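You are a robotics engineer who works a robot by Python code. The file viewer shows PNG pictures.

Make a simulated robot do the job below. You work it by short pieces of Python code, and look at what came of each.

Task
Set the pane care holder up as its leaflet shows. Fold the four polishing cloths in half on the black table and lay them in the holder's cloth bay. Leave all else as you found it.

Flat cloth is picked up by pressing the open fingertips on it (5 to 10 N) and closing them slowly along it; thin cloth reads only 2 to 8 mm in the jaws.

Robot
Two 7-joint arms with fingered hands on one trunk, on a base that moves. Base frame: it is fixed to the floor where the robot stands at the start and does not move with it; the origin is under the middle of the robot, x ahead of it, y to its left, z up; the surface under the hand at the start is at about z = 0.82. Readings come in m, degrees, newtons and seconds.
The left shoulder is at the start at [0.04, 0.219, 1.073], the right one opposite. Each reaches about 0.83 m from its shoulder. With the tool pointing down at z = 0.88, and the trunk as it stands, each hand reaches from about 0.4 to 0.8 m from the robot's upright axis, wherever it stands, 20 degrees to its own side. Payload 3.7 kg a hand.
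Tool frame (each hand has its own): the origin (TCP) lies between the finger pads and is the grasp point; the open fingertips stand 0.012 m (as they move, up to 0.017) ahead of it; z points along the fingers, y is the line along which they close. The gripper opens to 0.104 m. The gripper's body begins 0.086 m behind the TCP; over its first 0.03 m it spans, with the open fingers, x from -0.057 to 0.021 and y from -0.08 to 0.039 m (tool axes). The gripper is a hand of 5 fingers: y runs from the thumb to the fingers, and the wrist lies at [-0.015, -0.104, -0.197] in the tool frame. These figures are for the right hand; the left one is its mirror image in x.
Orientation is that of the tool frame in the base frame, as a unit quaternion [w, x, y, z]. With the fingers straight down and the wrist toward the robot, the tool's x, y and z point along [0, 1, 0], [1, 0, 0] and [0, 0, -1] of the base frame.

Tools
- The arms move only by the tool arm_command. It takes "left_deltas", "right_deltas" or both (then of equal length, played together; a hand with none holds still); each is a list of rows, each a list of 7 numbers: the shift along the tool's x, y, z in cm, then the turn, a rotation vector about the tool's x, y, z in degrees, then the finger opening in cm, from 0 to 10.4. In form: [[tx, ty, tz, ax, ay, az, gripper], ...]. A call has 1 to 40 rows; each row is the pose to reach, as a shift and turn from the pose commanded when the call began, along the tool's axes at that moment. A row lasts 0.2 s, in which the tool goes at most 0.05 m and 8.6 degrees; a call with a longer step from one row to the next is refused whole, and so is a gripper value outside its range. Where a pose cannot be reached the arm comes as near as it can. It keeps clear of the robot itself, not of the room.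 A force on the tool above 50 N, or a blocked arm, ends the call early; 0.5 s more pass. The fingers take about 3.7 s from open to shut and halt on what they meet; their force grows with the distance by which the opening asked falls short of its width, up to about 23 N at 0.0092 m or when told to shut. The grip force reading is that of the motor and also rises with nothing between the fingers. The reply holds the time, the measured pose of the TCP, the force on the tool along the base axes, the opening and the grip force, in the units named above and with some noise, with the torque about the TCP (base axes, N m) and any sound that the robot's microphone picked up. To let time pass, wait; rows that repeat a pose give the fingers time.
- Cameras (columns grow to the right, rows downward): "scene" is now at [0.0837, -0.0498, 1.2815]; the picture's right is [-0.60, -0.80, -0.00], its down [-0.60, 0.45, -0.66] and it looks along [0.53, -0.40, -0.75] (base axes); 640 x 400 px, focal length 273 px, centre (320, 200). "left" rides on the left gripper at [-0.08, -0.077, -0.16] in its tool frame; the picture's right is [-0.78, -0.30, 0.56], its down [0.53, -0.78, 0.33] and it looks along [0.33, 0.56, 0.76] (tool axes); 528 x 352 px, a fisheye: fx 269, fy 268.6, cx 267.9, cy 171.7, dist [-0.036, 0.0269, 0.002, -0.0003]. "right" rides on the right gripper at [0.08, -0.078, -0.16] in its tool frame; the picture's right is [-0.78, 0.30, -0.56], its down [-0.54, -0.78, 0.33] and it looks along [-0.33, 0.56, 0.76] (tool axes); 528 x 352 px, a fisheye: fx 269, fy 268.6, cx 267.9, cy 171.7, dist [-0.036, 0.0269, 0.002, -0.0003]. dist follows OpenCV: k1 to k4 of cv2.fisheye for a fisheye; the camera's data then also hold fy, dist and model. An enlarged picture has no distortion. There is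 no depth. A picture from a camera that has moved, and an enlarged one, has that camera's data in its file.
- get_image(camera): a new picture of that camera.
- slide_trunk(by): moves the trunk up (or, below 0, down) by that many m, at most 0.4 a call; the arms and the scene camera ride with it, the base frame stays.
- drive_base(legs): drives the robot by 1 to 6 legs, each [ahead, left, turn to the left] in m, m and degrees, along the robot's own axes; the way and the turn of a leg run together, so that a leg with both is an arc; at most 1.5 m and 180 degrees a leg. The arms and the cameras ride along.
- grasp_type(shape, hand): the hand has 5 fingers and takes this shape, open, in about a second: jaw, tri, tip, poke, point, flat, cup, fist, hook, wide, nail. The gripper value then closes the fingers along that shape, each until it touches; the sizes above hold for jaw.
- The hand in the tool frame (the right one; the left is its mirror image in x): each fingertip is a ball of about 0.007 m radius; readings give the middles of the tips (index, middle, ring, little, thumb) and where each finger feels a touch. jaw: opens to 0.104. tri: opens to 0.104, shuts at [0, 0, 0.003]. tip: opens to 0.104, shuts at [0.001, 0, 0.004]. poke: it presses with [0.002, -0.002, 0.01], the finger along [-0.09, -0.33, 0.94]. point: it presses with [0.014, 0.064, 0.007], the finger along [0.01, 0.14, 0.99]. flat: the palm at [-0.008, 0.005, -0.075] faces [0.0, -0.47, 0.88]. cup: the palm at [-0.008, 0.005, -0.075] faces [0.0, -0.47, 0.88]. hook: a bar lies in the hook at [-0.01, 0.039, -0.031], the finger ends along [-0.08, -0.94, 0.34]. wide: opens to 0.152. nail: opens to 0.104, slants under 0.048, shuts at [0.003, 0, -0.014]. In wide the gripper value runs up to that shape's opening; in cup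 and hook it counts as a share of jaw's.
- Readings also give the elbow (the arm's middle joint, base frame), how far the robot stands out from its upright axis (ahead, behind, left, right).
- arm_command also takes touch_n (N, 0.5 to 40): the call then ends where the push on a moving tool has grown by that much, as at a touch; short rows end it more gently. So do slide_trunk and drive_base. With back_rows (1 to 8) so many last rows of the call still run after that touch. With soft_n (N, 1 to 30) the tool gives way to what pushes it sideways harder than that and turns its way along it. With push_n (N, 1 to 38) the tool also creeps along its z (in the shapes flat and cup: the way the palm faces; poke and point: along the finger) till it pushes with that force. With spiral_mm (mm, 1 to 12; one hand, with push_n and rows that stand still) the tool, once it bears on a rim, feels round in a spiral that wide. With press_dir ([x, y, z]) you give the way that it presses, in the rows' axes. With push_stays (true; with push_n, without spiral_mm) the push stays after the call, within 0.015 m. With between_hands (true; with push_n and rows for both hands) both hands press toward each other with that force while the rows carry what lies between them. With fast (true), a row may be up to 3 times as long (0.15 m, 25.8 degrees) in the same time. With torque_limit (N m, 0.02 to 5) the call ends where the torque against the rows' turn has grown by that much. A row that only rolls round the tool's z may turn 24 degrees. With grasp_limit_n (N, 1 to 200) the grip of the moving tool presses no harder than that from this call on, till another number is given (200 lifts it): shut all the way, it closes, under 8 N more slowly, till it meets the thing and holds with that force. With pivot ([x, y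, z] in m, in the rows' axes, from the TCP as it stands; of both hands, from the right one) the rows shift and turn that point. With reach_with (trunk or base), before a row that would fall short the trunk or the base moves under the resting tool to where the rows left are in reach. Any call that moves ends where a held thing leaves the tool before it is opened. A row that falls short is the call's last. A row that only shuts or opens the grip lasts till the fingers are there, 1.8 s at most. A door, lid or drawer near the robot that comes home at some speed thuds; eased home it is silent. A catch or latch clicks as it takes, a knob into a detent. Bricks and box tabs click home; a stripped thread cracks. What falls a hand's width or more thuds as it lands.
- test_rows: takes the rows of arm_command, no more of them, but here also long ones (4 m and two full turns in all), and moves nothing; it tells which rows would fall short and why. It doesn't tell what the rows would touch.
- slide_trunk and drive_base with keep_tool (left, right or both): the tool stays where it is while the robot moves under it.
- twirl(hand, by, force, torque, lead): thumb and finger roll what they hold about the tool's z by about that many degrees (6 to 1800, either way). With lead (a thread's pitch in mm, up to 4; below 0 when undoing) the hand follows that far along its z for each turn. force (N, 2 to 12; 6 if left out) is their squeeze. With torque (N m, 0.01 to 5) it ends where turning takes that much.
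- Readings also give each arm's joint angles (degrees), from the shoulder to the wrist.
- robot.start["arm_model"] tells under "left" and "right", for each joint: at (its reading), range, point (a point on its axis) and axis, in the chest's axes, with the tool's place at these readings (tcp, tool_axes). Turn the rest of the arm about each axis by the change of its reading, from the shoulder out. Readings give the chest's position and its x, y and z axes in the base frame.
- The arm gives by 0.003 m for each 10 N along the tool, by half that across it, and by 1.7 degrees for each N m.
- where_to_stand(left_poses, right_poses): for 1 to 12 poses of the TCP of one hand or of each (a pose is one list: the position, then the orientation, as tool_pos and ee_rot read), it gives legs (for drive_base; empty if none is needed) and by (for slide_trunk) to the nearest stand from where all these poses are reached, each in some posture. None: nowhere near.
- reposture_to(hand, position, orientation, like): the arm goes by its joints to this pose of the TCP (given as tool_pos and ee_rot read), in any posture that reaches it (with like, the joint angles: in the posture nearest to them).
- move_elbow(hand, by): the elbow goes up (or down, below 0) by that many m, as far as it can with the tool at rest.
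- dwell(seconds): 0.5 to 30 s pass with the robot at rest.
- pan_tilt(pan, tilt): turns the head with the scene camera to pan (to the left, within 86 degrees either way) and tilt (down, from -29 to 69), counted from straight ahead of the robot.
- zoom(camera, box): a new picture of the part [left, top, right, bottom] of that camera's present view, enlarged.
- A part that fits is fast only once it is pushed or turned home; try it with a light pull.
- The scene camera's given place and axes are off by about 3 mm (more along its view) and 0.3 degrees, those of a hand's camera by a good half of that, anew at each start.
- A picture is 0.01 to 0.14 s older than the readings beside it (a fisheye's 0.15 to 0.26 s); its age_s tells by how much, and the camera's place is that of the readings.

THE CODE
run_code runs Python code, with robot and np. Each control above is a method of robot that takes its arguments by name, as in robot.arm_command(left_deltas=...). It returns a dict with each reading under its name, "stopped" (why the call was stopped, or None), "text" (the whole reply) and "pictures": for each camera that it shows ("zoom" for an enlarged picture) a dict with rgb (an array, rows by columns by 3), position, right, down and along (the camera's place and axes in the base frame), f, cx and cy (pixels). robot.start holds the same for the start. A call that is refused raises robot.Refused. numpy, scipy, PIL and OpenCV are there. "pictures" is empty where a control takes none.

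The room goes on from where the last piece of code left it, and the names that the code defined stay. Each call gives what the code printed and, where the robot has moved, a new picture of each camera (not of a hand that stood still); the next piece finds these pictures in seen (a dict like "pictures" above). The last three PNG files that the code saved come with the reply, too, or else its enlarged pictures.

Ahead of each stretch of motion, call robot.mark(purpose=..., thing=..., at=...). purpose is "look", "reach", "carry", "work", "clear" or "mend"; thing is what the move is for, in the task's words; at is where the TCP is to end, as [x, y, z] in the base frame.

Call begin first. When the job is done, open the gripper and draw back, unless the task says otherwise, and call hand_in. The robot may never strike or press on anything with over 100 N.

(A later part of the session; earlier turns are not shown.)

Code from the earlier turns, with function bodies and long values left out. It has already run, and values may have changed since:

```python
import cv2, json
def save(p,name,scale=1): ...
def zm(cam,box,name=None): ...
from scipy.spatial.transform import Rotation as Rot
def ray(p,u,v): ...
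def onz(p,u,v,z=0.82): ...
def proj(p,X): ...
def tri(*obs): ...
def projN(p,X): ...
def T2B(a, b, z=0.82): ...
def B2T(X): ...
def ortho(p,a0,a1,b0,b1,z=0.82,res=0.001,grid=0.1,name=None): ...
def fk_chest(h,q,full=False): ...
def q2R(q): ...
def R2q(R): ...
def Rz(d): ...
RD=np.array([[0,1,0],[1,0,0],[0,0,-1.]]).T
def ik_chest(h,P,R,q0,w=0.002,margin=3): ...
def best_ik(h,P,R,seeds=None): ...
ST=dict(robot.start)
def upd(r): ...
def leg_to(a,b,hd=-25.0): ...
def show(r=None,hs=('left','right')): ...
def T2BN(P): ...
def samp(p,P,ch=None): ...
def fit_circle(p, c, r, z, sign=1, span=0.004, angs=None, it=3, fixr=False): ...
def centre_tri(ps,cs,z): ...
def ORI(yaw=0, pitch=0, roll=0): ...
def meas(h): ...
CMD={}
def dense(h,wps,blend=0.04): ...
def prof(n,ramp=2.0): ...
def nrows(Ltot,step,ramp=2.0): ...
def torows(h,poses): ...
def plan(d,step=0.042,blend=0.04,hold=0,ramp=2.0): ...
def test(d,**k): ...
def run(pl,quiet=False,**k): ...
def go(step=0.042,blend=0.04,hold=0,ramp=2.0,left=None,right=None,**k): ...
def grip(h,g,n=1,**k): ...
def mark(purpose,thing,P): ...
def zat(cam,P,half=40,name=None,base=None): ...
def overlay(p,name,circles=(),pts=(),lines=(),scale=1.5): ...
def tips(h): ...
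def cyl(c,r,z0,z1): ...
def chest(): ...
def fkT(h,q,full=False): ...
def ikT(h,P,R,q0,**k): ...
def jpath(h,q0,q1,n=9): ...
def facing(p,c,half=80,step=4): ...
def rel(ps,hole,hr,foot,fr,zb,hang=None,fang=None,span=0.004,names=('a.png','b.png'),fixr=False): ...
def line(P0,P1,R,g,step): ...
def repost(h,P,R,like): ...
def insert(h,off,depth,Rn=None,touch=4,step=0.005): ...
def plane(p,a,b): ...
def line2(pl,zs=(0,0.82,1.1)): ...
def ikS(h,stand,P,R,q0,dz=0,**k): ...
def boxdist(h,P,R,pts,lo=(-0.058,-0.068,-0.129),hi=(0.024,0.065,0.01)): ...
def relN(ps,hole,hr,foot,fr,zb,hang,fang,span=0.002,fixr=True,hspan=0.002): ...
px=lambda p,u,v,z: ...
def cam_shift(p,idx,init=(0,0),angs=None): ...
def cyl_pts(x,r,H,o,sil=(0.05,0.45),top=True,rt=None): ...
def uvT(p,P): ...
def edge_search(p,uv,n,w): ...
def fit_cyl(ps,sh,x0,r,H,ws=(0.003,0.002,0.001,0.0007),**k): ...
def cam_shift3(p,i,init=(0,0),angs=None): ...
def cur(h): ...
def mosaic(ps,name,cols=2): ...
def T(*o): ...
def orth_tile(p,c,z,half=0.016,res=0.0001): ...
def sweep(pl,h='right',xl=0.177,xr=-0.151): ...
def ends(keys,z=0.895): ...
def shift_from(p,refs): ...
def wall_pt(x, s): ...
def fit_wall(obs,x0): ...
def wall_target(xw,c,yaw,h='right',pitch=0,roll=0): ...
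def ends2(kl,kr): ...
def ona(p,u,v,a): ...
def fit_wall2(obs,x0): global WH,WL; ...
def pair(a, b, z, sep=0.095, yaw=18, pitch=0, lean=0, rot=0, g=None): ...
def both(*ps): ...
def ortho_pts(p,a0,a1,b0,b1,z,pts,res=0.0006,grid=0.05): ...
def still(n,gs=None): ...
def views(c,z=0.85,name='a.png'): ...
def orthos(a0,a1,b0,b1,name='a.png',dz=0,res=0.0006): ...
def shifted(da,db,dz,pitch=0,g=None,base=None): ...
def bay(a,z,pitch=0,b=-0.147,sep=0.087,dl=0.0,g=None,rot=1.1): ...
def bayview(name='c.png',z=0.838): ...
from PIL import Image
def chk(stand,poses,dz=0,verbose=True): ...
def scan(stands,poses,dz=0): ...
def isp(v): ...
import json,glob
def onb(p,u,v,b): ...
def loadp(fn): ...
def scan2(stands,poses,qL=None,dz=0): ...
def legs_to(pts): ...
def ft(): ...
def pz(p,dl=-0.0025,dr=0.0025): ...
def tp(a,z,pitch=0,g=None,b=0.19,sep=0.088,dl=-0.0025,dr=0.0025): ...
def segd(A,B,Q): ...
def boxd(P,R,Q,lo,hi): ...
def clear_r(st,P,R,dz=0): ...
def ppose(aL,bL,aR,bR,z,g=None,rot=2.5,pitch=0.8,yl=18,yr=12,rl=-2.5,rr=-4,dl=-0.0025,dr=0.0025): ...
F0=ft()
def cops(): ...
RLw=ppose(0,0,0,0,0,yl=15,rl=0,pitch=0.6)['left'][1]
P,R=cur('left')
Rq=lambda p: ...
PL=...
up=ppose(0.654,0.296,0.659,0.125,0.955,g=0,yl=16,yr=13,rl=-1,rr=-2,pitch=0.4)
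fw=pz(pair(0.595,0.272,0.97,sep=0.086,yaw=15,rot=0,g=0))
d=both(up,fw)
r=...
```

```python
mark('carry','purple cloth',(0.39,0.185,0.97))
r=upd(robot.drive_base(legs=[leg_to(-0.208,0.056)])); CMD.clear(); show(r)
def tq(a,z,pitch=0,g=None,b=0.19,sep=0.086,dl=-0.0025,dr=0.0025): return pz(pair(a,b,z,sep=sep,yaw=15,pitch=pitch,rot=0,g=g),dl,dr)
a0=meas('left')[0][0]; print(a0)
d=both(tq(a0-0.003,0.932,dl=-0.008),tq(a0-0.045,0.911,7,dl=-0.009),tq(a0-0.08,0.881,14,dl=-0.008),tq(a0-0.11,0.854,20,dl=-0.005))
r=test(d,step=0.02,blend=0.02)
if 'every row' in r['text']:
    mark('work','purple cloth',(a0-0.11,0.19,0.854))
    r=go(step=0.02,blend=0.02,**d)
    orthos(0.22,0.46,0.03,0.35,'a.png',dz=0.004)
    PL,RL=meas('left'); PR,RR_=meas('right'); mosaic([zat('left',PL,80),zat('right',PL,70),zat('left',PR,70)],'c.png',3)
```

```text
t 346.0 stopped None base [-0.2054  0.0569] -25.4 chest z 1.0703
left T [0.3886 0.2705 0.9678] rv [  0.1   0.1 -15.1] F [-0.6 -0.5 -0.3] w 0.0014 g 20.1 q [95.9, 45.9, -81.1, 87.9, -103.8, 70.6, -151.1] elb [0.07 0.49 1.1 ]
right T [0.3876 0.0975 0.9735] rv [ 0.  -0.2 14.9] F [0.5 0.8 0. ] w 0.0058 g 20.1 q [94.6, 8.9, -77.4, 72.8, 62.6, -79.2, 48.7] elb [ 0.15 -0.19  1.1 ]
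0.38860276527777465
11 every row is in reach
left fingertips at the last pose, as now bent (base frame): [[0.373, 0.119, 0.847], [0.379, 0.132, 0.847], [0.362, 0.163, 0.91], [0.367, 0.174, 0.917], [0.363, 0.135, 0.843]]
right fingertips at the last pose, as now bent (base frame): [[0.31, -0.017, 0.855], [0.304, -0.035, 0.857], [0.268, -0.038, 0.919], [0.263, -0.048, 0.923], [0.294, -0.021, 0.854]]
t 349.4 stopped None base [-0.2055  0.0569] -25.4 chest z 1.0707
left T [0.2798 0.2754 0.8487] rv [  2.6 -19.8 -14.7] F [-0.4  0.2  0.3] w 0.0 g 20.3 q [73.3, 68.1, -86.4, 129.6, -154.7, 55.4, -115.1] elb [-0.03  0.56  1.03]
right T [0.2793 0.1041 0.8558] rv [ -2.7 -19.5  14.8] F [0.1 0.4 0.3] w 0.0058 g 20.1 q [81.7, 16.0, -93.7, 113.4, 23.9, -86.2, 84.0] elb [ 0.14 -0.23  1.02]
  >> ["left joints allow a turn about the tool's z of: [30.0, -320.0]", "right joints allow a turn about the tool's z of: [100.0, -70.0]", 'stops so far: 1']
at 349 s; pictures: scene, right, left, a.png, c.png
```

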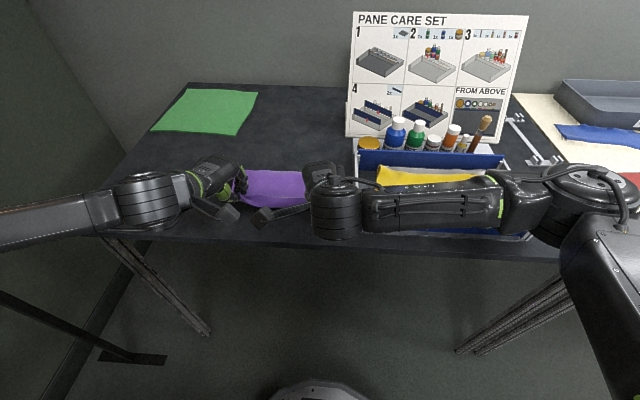

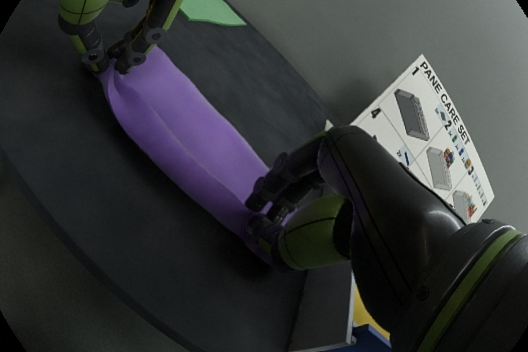

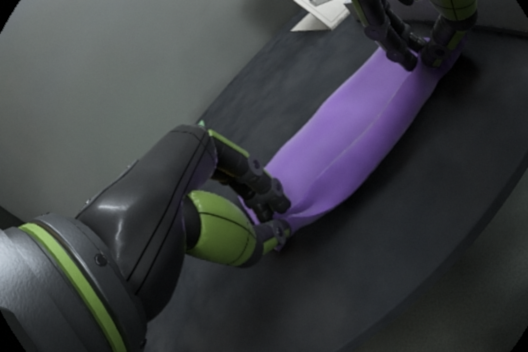

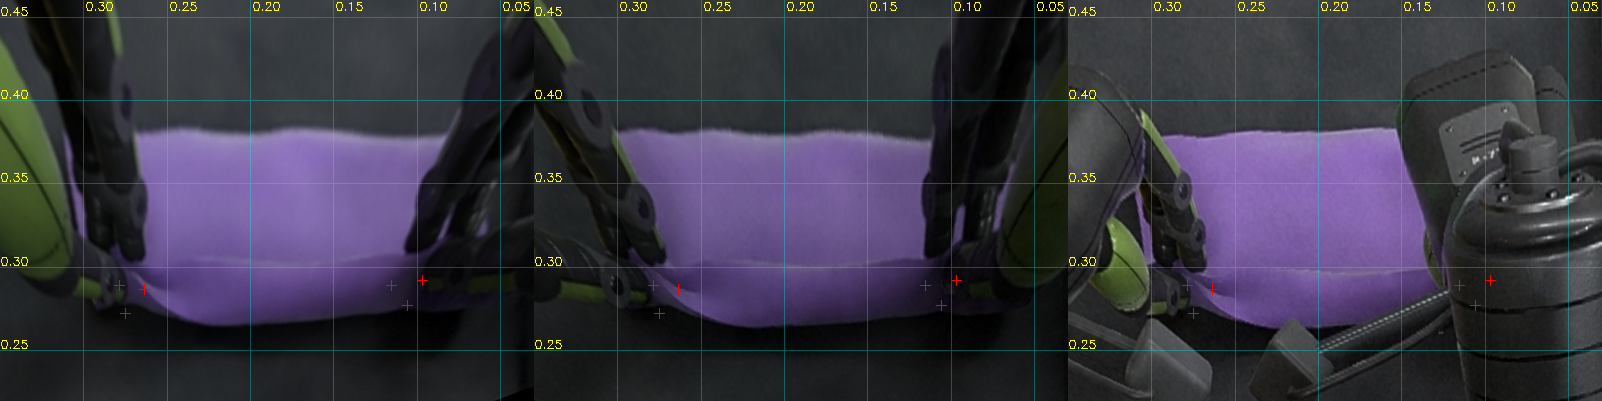

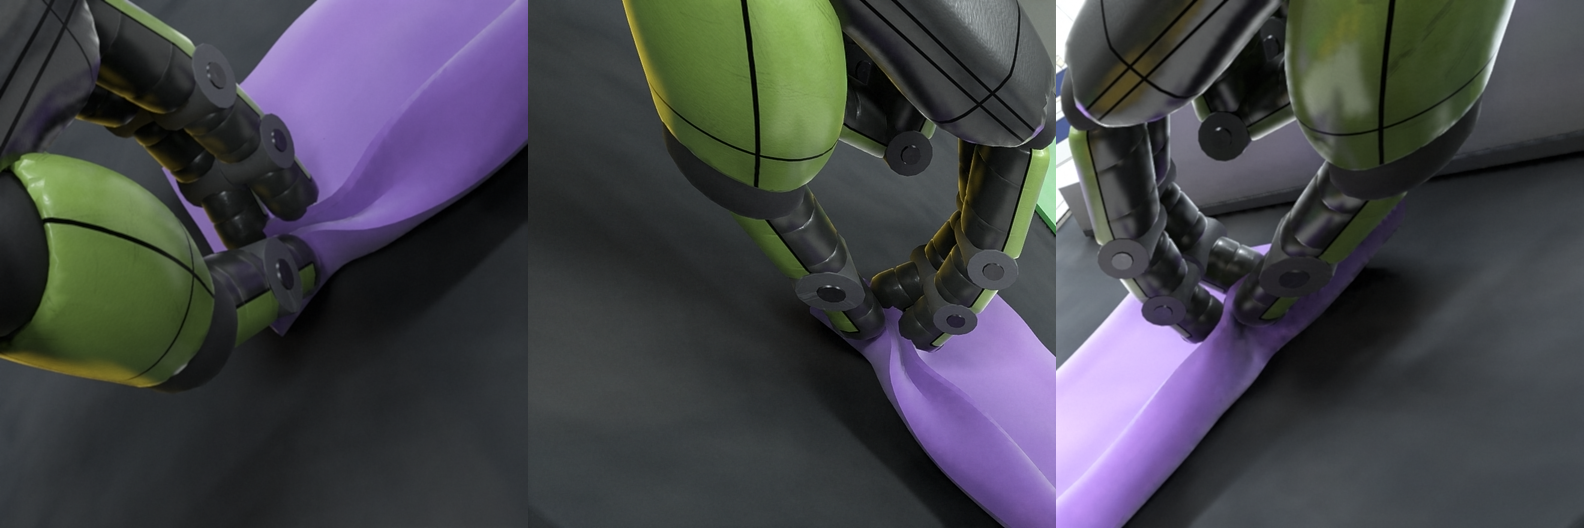

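```python
mark('clear','purple cloth',(0.268,0.19,0.885))
base={h:cur(h) for h in ('left','right')}
seq=[shifted(-0.004,0,0.0,-2,1.2,base),shifted(-0.011,0,0.0,-5,2.2,base),shifted(-0.02,0,0.004,-9,2.6,base),shifted(-0.026,0,0.014,-13,3.0,base),shifted(-0.022,0,0.027,-17,3.8,base),shifted(-0.012,0,0.034,-20,4.6,base)]
r=run(both(*seq))
orthos(0.22,0.46,0.03,0.35,'a.png',dz=0.004)
views((0.32,0.19),0.83,'c.png')
```

```text
t 351.1 stopped None base [-0.2054  0.0569] -25.4 chest z 1.0696
left T [0.2674 0.2756 0.882 ] rv [ -0.    0.2 -14.9] F [-0.1  0.2  0.4] w 0.0454 g 0.2 q [85.9, 63.3, -82.8, 120.7, -115.9, 67.3, -133.1] elb [-0.01  0.55  1.06]
right T [0.2669 0.1041 0.8899] rv [-0.3  0.4 14.8] F [0.1 0.4 0.1] w 0.0437 g 0.0 q [86.2, 15.4, -82.1, 104.8, 53.0, -86.7, 72.5] elb [ 0.14 -0.23  1.05]
  >> ["left joints allow a turn about the tool's z of: [20.0, -330.0]", "right joints allow a turn about the tool's z of: [120.0, -160.0]", 'stops so far: 1']
at 351 s; pictures: scene, right, left, a.png, c.png, b.png
```

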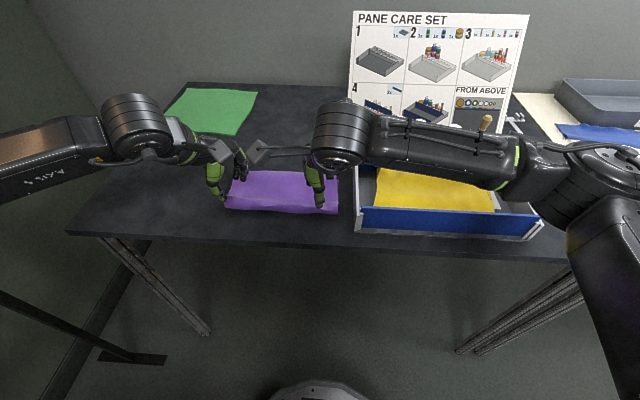

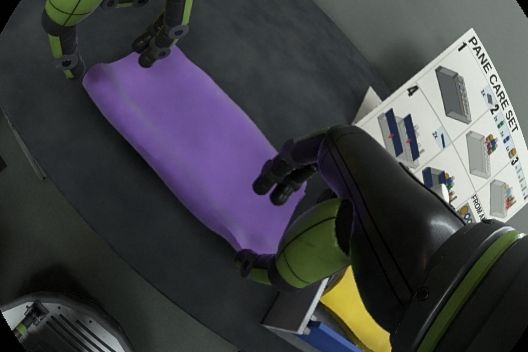

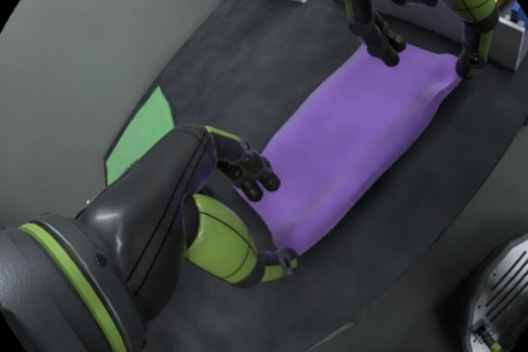

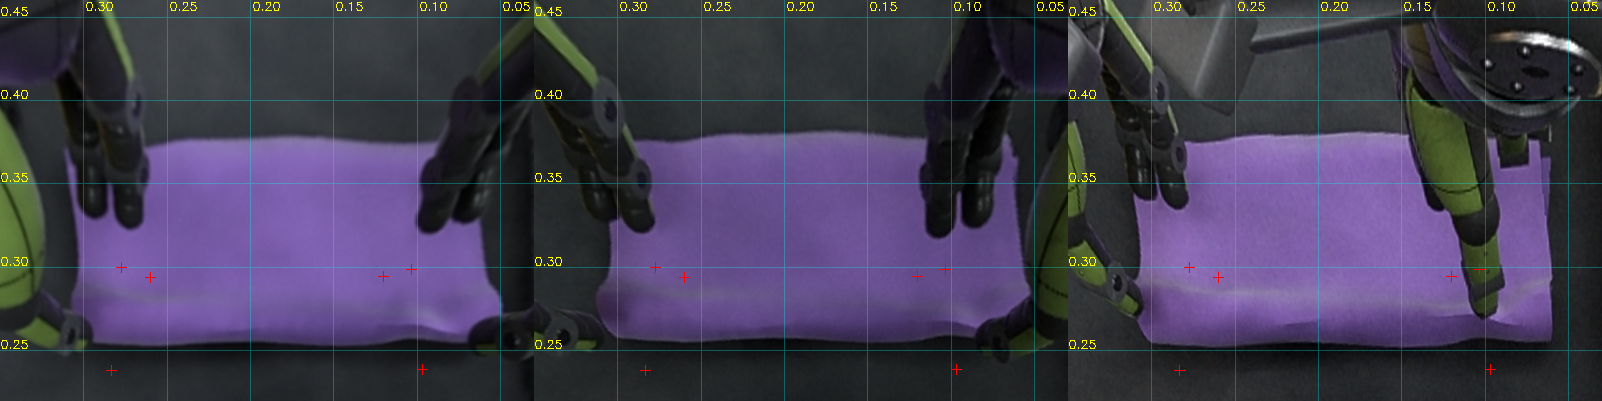

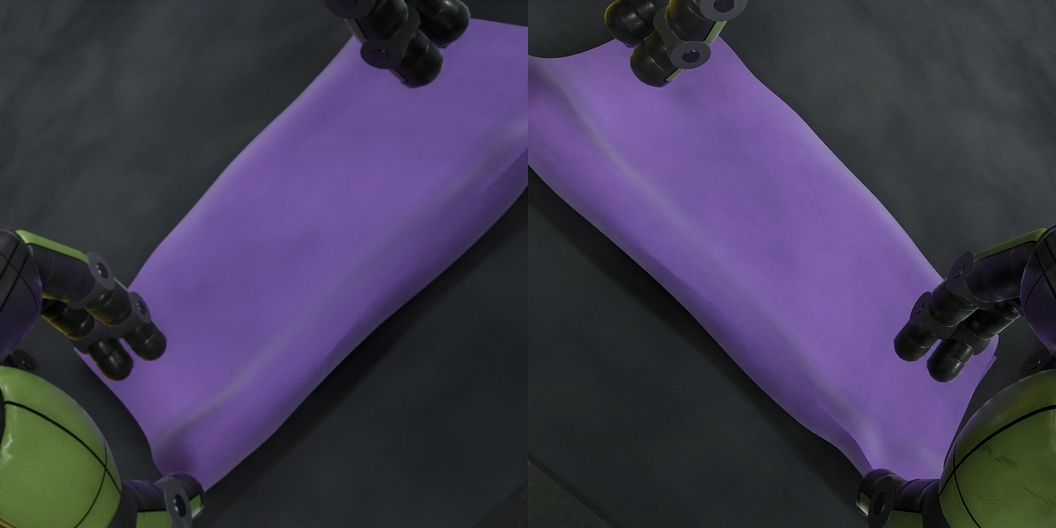

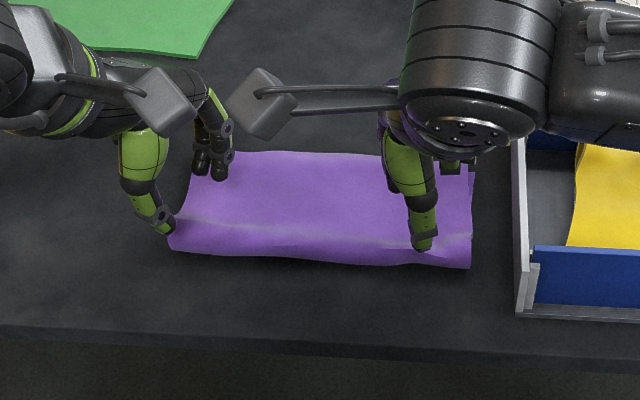

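```python
mark('reach','purple cloth',(0.263,0.186,0.84))
d=both(tp(0.2625,0.86,7,4.6,b=0.186,sep=0.087),tp(0.2625,0.8395,7,4.6,b=0.186,sep=0.087))
r=go(step=0.02,blend=0.01,**d)
def crease_close():
    gs=[4.6,4.6,3.9,3.2,2.5,1.8,1.2,0,0]
    sh=[0,0,0.0015,0.003,0.0045,0.006,0.007,0.007,0.007]
    base={h:cur(h) for h in ('left','right')}
    pl={h:[(base[h][0]+[s,0,0],base[h][1],g) for s,g in zip(sh,gs)] for h in base}
    return run(pl,push_n=4.5,grasp_limit_n=20)
mark('work','purple cloth',(0.27,0.186,0.837))
r=crease_close()
print(ST['left_fingertips'],ST['right_fingertips'])
PL,RL=meas('left'); PR,RR_=meas('right'); mosaic([zat('left',PL,60),zat('right',PL,50),zat('left',PR,50),zat('right',PR,60)],'c.png',2)
```

```text
t 352.8 stopped None base [-0.2054  0.0569] -25.4 chest z 1.0705
left T [0.2622 0.2732 0.8369] rv [  0.9  -7.  -15.1] F [-0.5 -0.   0.1] w 0.0463 g 0.0 q [78.8, 65.9, -87.5, 126.2, -134.8, 59.3, -123.7] elb [-0.02  0.56  1.04]
right T [0.2631 0.0995 0.8422] rv [-0.8 -7.3 15.1] F [-0.   0.3  0.2] w 0.0439 g 0.1 q [80.5, 17.4, -88.7, 110.9, 37.4, -84.1, 78.9] elb [ 0.14 -0.24  1.02]
  >> ["left joints allow a turn about the tool's z of: [30.0, -320.0]", "right joints allow a turn about the tool's z of: [110.0, -220.0]", 'stops so far: 1']
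t 355.5 stopped None base [-0.2055  0.0569] -25.4 chest z 1.0703
left T [0.2696 0.2731 0.8346] rv [  0.8  -7.3 -15.1] F [-0.  -1.1  5.6] w 0.0106 g 19.8 q [78.5, 65.1, -87.5, 124.3, -134.9, 58.3, -124.3] elb [-0.02  0.56  1.04]
right T [0.2699 0.1006 0.8394] rv [-0.7 -7.5 15.2] F [-1.4  1.1  4.9] w 0.0127 g 20.0 q [80.1, 17.2, -88.7, 109.2, 37.0, -82.7, 78.0] elb [ 0.14 -0.24  1.02]
  >> ["left joints allow a turn about the tool's z of: [30.0, -320.0]", "right joints allow a turn about the tool's z of: [110.0, -210.0]", 'stops so far: 1']
[[-0.009, 0.0132, 0.0039], [0.009, 0.0099, 0.0038], [0.0253, -0.0042, -0.0661], [0.0372, -0.0058, -0.0704], [-0.0027, -0.0023, -0.0015]] [[0.0083, 0.0141, 0.0036], [-0.0095, 0.0113, 0.0027], [-0.0259, -0.0049, -0.0671], [-0.0368, -0.0053, -0.0701], [0.0016, -0.0026, -0.0016]]
at 355 s; pictures: scene, right, left, c.png
```

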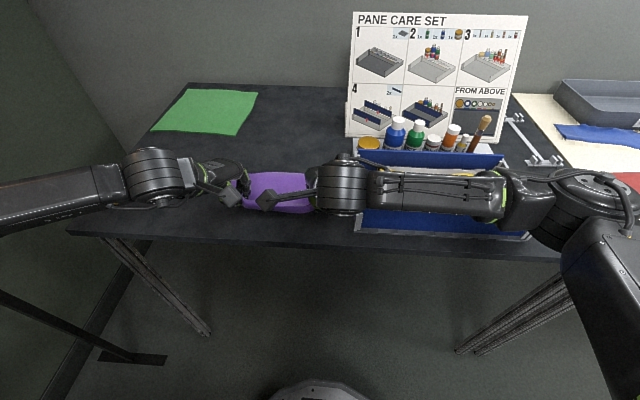

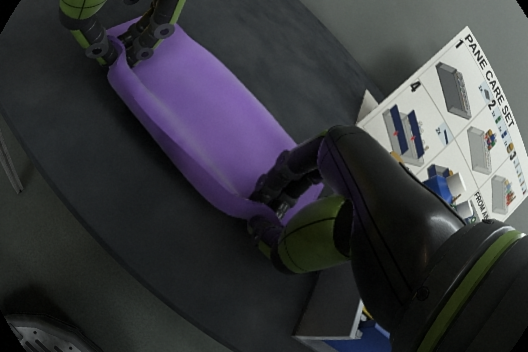

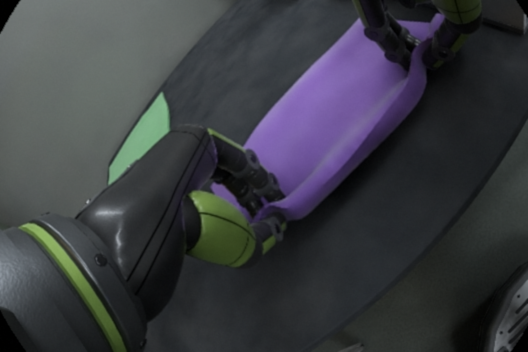

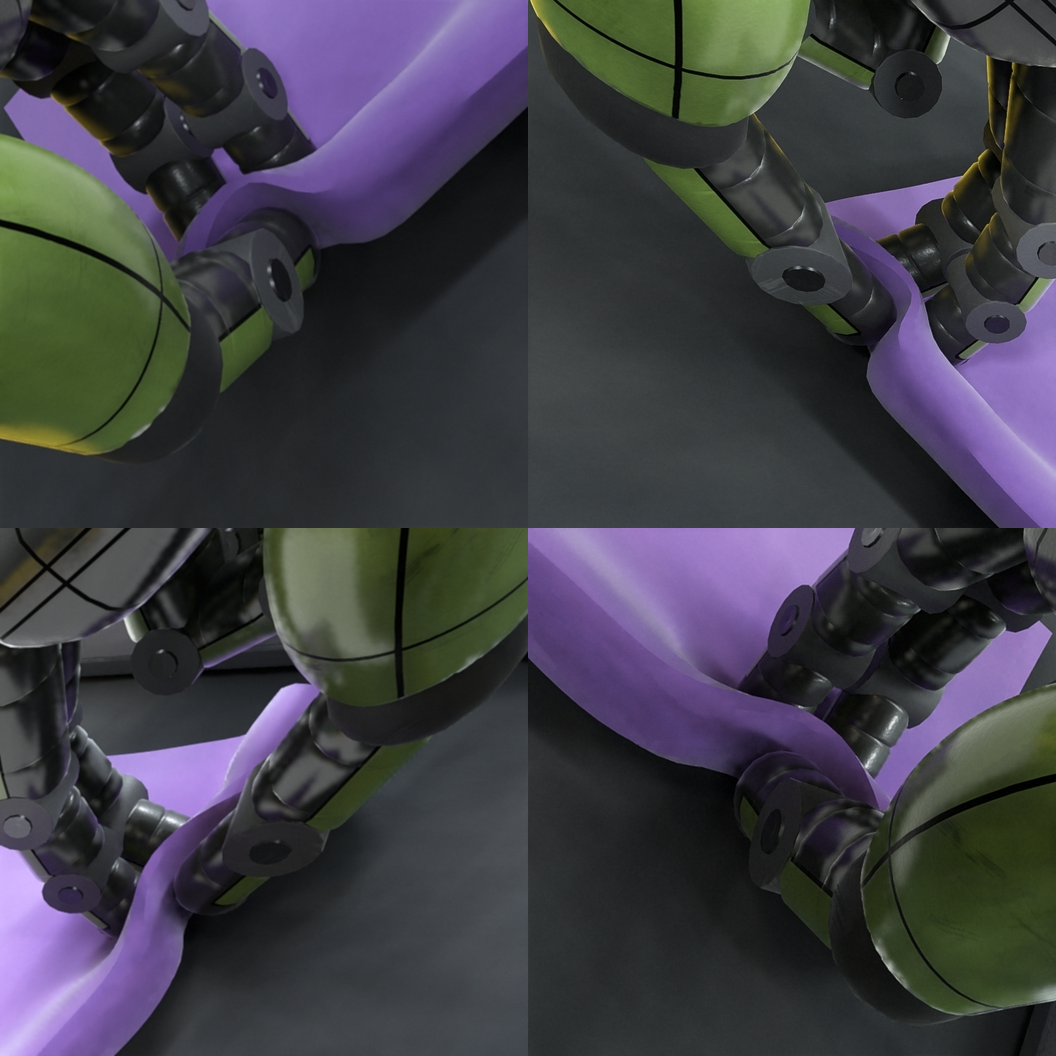

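```python
mark('carry','purple cloth',(0.358,-0.143,0.872))
bb=-0.143
d=both(tp(0.27,0.88,4,0,b=0.186,sep=0.087),tp(0.225,0.968,0,0,b=0.19,sep=0.087),bay(0.195,0.988,b=0.10),bay(0.183,0.988,b=0.0),bay(0.183,0.978,b=bb))
r=test(d,step=0.028)
if 'every row' in r['text']:
    r=go(step=0.028,**d)
    zat('scene',(0.183,-0.143,0.91),75,'b.png')
    if not r['stopped'] and min(ST['left_finger_force'],ST['right_finger_force'])>12:
        dB=both(bay(0.215,0.949,b=bb),bay(0.26,0.924,b=bb),bay(0.297,0.906,2,b=bb),bay(0.336,0.890,9,dl=-0.001,b=bb))
        r=go(step=0.017,**dB)
        bayview('a.png',0.855)
```

```text
20 every row is in reach
left fingertips at the last pose, as now bent (base frame): [[0.146, -0.143, 0.968], [0.155, -0.127, 0.969], [0.154, -0.107, 1.038], [0.16, -0.096, 1.042], [0.137, -0.129, 0.973]]
right fingertips at the last pose, as now bent (base frame): [[0.085, -0.282, 0.974], [0.081, -0.299, 0.975], [0.061, -0.312, 1.044], [0.06, -0.323, 1.048], [0.068, -0.285, 0.979]]
t 360.6 stopped None base [-0.2055  0.0569] -25.4 chest z 1.0698
left T [ 0.1823 -0.0561  0.9722] rv [  0.1   0.4 -13.9] F [-0.4 -0.3  0. ] w 0.0074 g 19.7 q [104.5, 3.0, -83.6, 106.5, -110.9, 92.6, -90.8] elb [0.14 0.27 1.15]
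right T [ 0.1849 -0.2311  0.9776] rv [-0.   0.2 15.8] F [ 0.2  0.5 -0.1] w 0.0098 g 20.2 q [80.2, 80.3, -55.0, 129.3, 84.6, -79.7, 33.3] elb [-0.1  -0.47  1.07]
  >> ["left joints allow a turn about the tool's z of: [60.0, -80.0]", "right joints allow a turn about the tool's z of: [150.0, -200.0]", 'stops so far: 1']
t 363.8 stopped None base [-0.2054  0.0569] -25.4 chest z 1.0705
left T [ 0.3333 -0.0553  0.8877] rv [  1.5  -9.2 -13.7] F [-0.8 -0.2  0.1] w 0.0072 g 19.6 q [95.1, 2.8, -96.6, 86.8, -130.4, 73.2, -101.4] elb [0.15 0.27 1.1 ]
right T [ 0.3382 -0.2288  0.8931] rv [-0.7 -8.8 16.5] F [-0.4  0.3  0. ] w 0.0098 g 19.7 q [70.1, 64.9, -64.2, 107.0, 63.2, -58.6, 26.5] elb [-0.02 -0.44  1.03]
  >> ["left joints allow a turn about the tool's z of: [50.0, -70.0]", "right joints allow a turn about the tool's z of: [150.0, -180.0]", 'stops so far: 1']
at 364 s; pictures: scene, right, left, b.png, a.png
```

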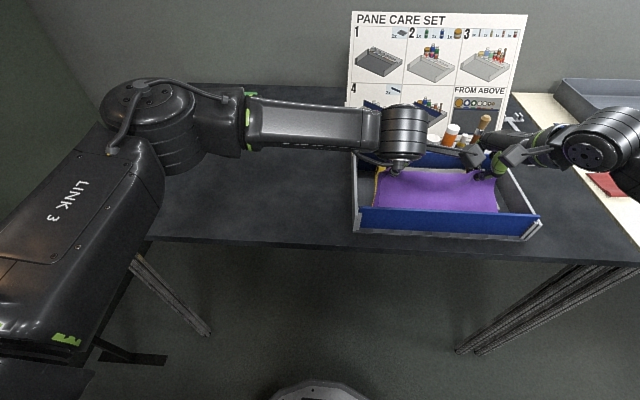

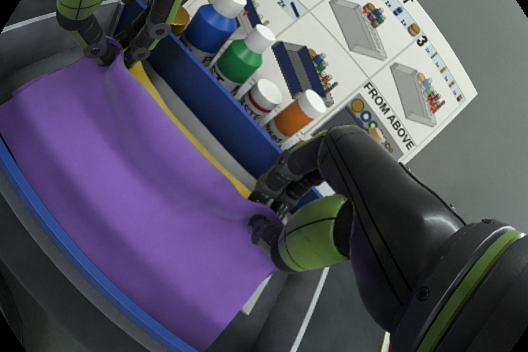

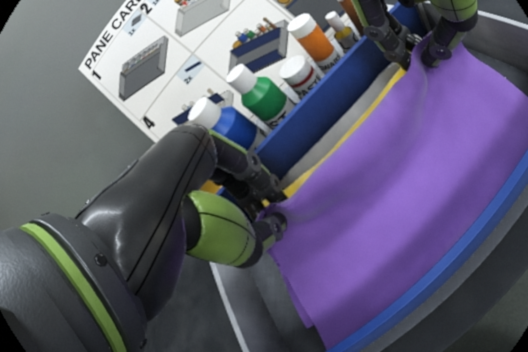

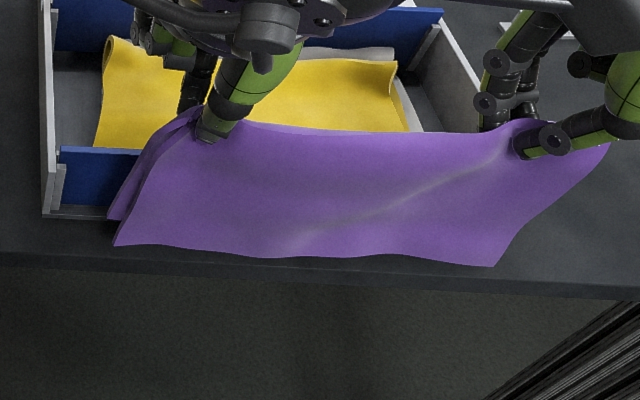

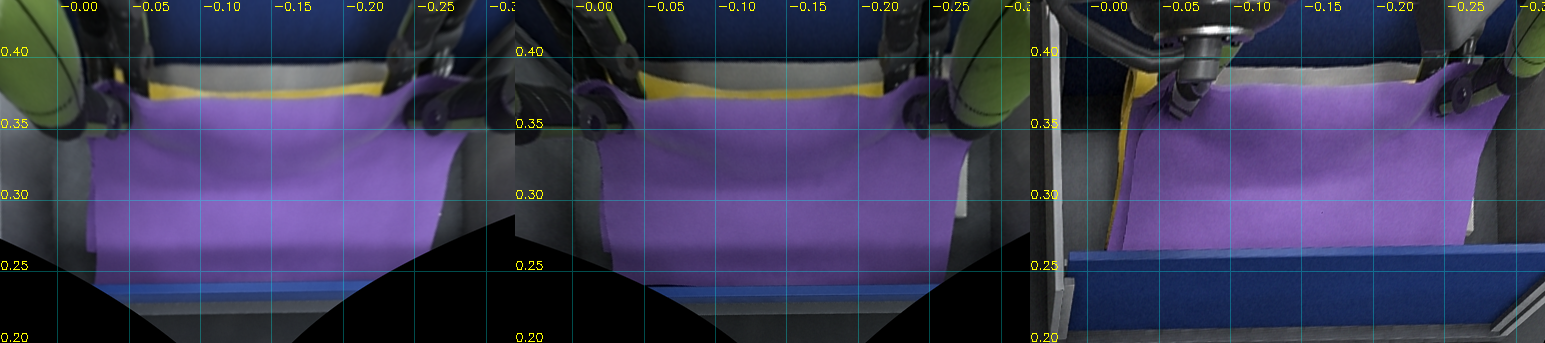

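```python
dC=both(bay(0.352,0.883,13,dl=-0.001,b=bb),bay(0.364,0.874,15,dl=0.0,b=bb))
r=go(step=0.007,blend=0.01,touch_n=3.5,**dC)
bayview('a.png',0.855)
mosaic([zat('left',(0.27,-0.02,0.855),60),zat('right',(0.27,-0.03,0.855),45),zat('left',(0.27,-0.26,0.855),45),zat('right',(0.27,-0.27,0.855),60)],'c.png',4)
```

```text
t 366.1 stopped None base [-0.2055  0.0569] -25.4 chest z 1.0696
left T [ 0.363  -0.056   0.8719] rv [  2.3 -15.1 -13.8] F [-0.9 -0.2  0.3] w 0.0072 g 19.7 q [93.3, 2.0, -100.0, 83.6, -138.3, 69.3, -99.2] elb [0.15 0.27 1.08]
right T [ 0.3649 -0.2302  0.8764] rv [ -2.  -14.9  16.1] F [-0.6  0.7  0.4] w 0.0098 g 19.8 q [68.0, 63.8, -66.8, 104.9, 54.9, -50.3, 29.7] elb [-0.02 -0.44  1.02]
  >> ["left joints allow a turn about the tool's z of: [50.0, -60.0]", "right joints allow a turn about the tool's z of: [150.0, -180.0]", 'stops so far: 1']
at 366 s; pictures: scene, right, left, a.png
```

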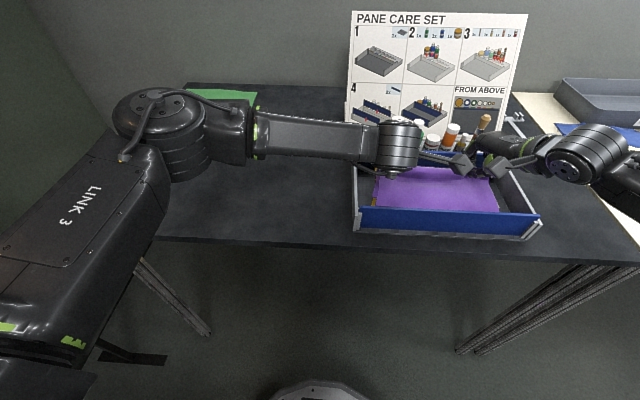

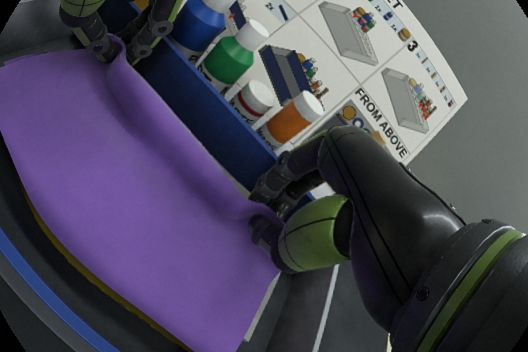

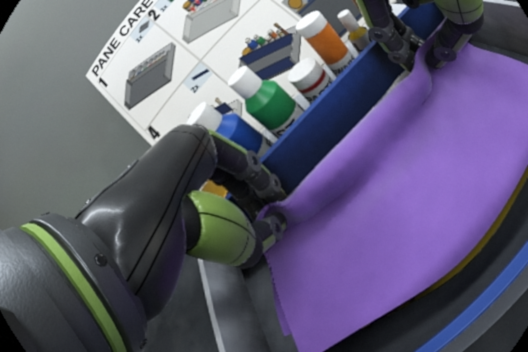

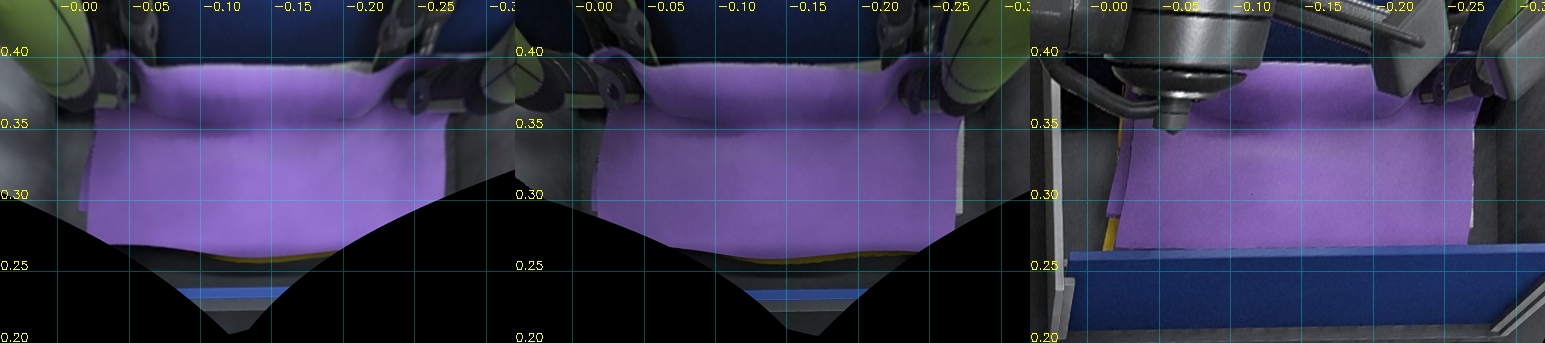

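```python
mark('clear','purple cloth',(0.315,-0.143,0.972))
base={h:cur(h) for h in ('left','right')}
seq=[shifted(-0.003,0,-0.002,0,1.2,base),shifted(-0.006,0,-0.001,0,2.2,base),shifted(-0.007,0,0.01,0,2.4,base),shifted(-0.009,0,0.028,0,2.4,base),shifted(-0.018,0,0.053,-4,2.6,base),shifted(-0.034,0,0.078,-10,3.2,base),shifted(-0.05,0,0.098,-15,3.8,base)]
r=run(both(*seq))
bayview('a.png',0.858)
views((0.32,-0.143),0.86,'c.png')
```

```text
t 368.0 stopped None base [-0.2055  0.0569] -25.4 chest z 1.0701
left T [ 0.3118 -0.0562  0.9705] rv [  0.3  -0.  -13.8] F [-0.5 -0.   0.2] w 0.0348 g 0.1 q [101.9, 2.2, -86.5, 81.6, -113.0, 81.0, -112.3] elb [0.14 0.27 1.14]
right T [ 0.315  -0.2295  0.9748] rv [ 0.  -0.2 15.9] F [0.4 0.4 0. ] w 0.037 g 0.0 q [83.3, 61.3, -61.7, 102.7, 76.7, -78.5, 23.2] elb [-0.   -0.43  1.06]
  >> ["left joints allow a turn about the tool's z of: [40.0, -60.0]", "right joints allow a turn about the tool's z of: [160.0, -110.0]", 'stops so far: 1']
at 368 s; pictures: scene, right, left, a.png, c.png, b.png
```

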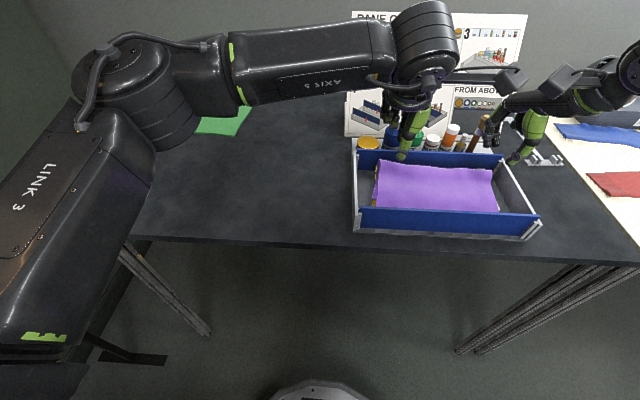

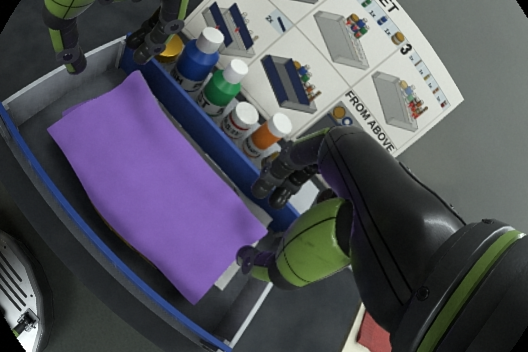

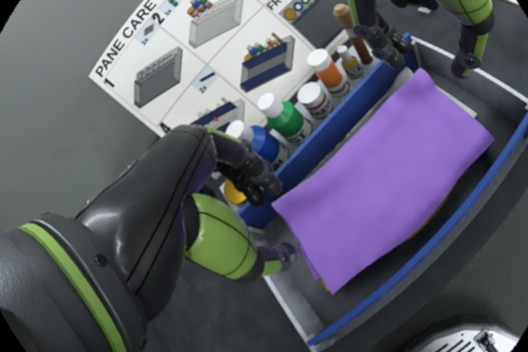

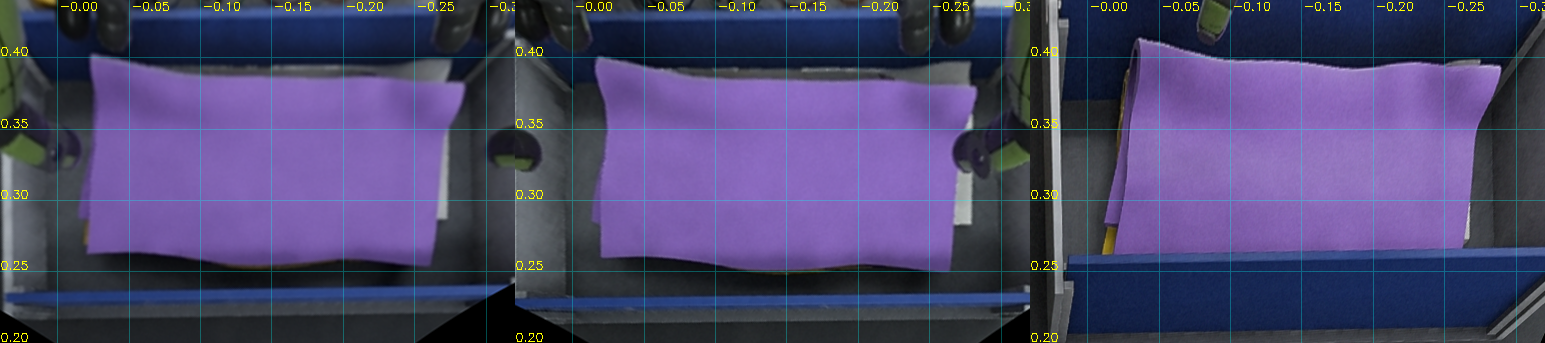

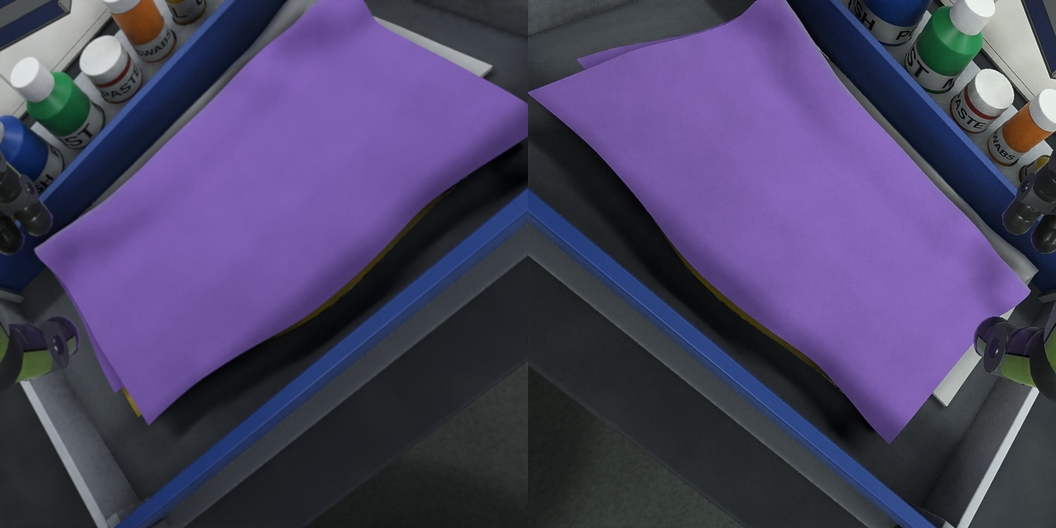

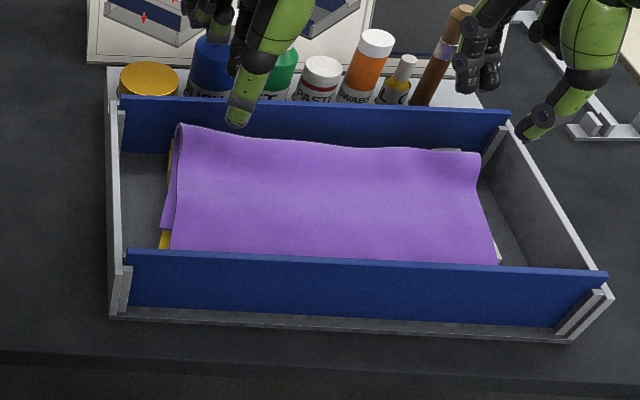

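```python
def gpose(aL,aR,z,g=None,bL=0.573,bR=0.391,yl=8,yr=19,pl=0.3,pr=1.5,rot=-1.3,dl=-0.0025,dr=0.0025):
    def O(y,p): return Rz(rot)@Rz(y)@Rot.from_euler('y',-p,degrees=True).as_matrix()@RD
    return {'left':(np.array([aL,bL,z+dl]),O(-yl,pl),g),'right':(np.array([aR,bR,z+dr]),O(yr,pr),g)}
Gp=[('hover',gpose(0.66,0.656,0.96)),('pinch',gpose(0.665,0.661,0.836))]
scan2([(0.005,b,hd) for b in (0.24,0.27,0.30) for hd in (2,5,8)],Gp)
for st in [(0.005,0.27,4),(0.005,0.30,6)]:
    kn=np.array(st[:2])+Rz(st[2])[:2,:2]@np.array([-0.39,0]); print(st,'knee',kn.round(3),'table leg %.3f'%np.linalg.norm(np.array(st[:2])-[0.21,0.57]))
```

```text
(0.005, 0.24, 2) ped 0.35  | l e 0.002 m 3(q7) elb [0.28 0.67] q [  92   42 -103   61  -90   44 -169] | r e 0.000 m 5(q2) elb [0.34 0.15] q [ 83 -17 -81  27  56 -56  35]
(0.005, 0.24, 5) ped 0.35  | l e 0.004 m 3(q7) elb [0.28 0.66] q [  91   37 -103   58  -90   43 -169] | r e 0.000 m 12(q2) elb [0.36 0.13] q [ 82 -10 -81  37  54 -59  40]
(0.005, 0.24, 8) ped 0.35  | l e 0.006 m 3(q7) elb [0.27 0.65] q [  91   31 -103   55  -90   43 -169] | r e 0.000 m 18(q2) elb [0.38 0.11] q [ 82  -4 -81  44  52 -61  44]
(0.005, 0.27, 2) ped 0.34  | l e 0.000 m 4(q7) elb [0.28 0.69] q [  82   40  -82   63 -106   53 -165] | r e 0.000 m 13(q2) elb [0.36 0.13] q [ 82  -9 -80  40  54 -59  38]
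(0.005, 0.27, 5) ped 0.34  | l e 0.000 m 3(q7) elb [0.28 0.68] q [  84   35  -86   59 -102   51 -168] | r e 0.000 m 19(q2) elb [0.37 0.12] q [ 81  -3 -80  47  52 -61  42]
(0.005, 0.27, 8) ped 0.34  | l e 0.002 m 3(q7) elb [0.28 0.67] q [  90   29 -101   54  -90   45 -169] | r e 0.000 m 25(q2) elb [0.38 0.11] q [ 81   3 -80  53  51 -63  45]
(0.005, 0.3, 2) ped 0.33  | l e 0.000 m 9(q7) elb [0.29 0.71] q [  82   38  -84   65 -108   53 -160] | r e 0.000 m 20(q2) elb [0.36 0.13] q [ 81  -2 -80  48  53 -60  40]
(0.005, 0.3, 5) ped 0.33  | l e 0.000 m 7(q7) elb [0.29 0.7 ] q [  82   33  -83   61 -108   53 -163] | r e 0.000 m 25(q2) elb [0.38 0.12] q [ 81   3 -79  54  52 -62  43]
(0.005, 0.3, 8) ped 0.33  | l e 0.000 m 4(q7) elb [0.28 0.69] q [  82   27  -82   56 -107   53 -166] | r e 0.000 m 30(q2) elb [0.39 0.11] q [ 80   8 -79  59  50 -64  45]
(0.005, 0.27, 4) knee [-0.384  0.243] table leg 0.363
(0.005, 0.3, 6) knee [-0.383  0.259] table leg 0.339
at 368 s; pictures: none, as the robot has not moved
```

```python
j=loadp('pics/381_right.json'); im=(255*(j['rgb']/255.)**0.5).astype(np.uint8)
S=5; crop=cv2.resize(im[0:200,0:200],None,fx=S,fy=S,interpolation=cv2.INTER_CUBIC)
sj=json.load(open('pics/381_scene.json')); cs=B2T(sj['position']); al=B2T(sj['along']); print(cs,np.degrees(np.arctan2(al[1],al[0])))
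b0=np.array([cs[0]-0.097,cs[1]+0.012]); print('base about',b0)
for z,col in ((0.25,(255,0,0)),(0.55,(0,255,255))):
    for da in (0,-0.2,-0.39):
        for db in (-0.15,0,0.15):
            u,v=proj(j,T2B(b0[0]+da,b0[1]+db,z)); cv2.circle(crop,(int((u+.5)*S),int((v+.5)*S)),4,col,-1); cv2.putText(crop,'%.1f,%.2f'%(da,db),(int(u*S)+6,int(v*S)),cv2.FONT_HERSHEY_SIMPLEX,0.45,col,1)
Image.fromarray(crop).save('a.png')
```

```text
[-0.1315 -0.0904  1.2882] -11.761529643050178
base about [-0.2285 -0.0784]
at 368 s; pictures: a.png
```

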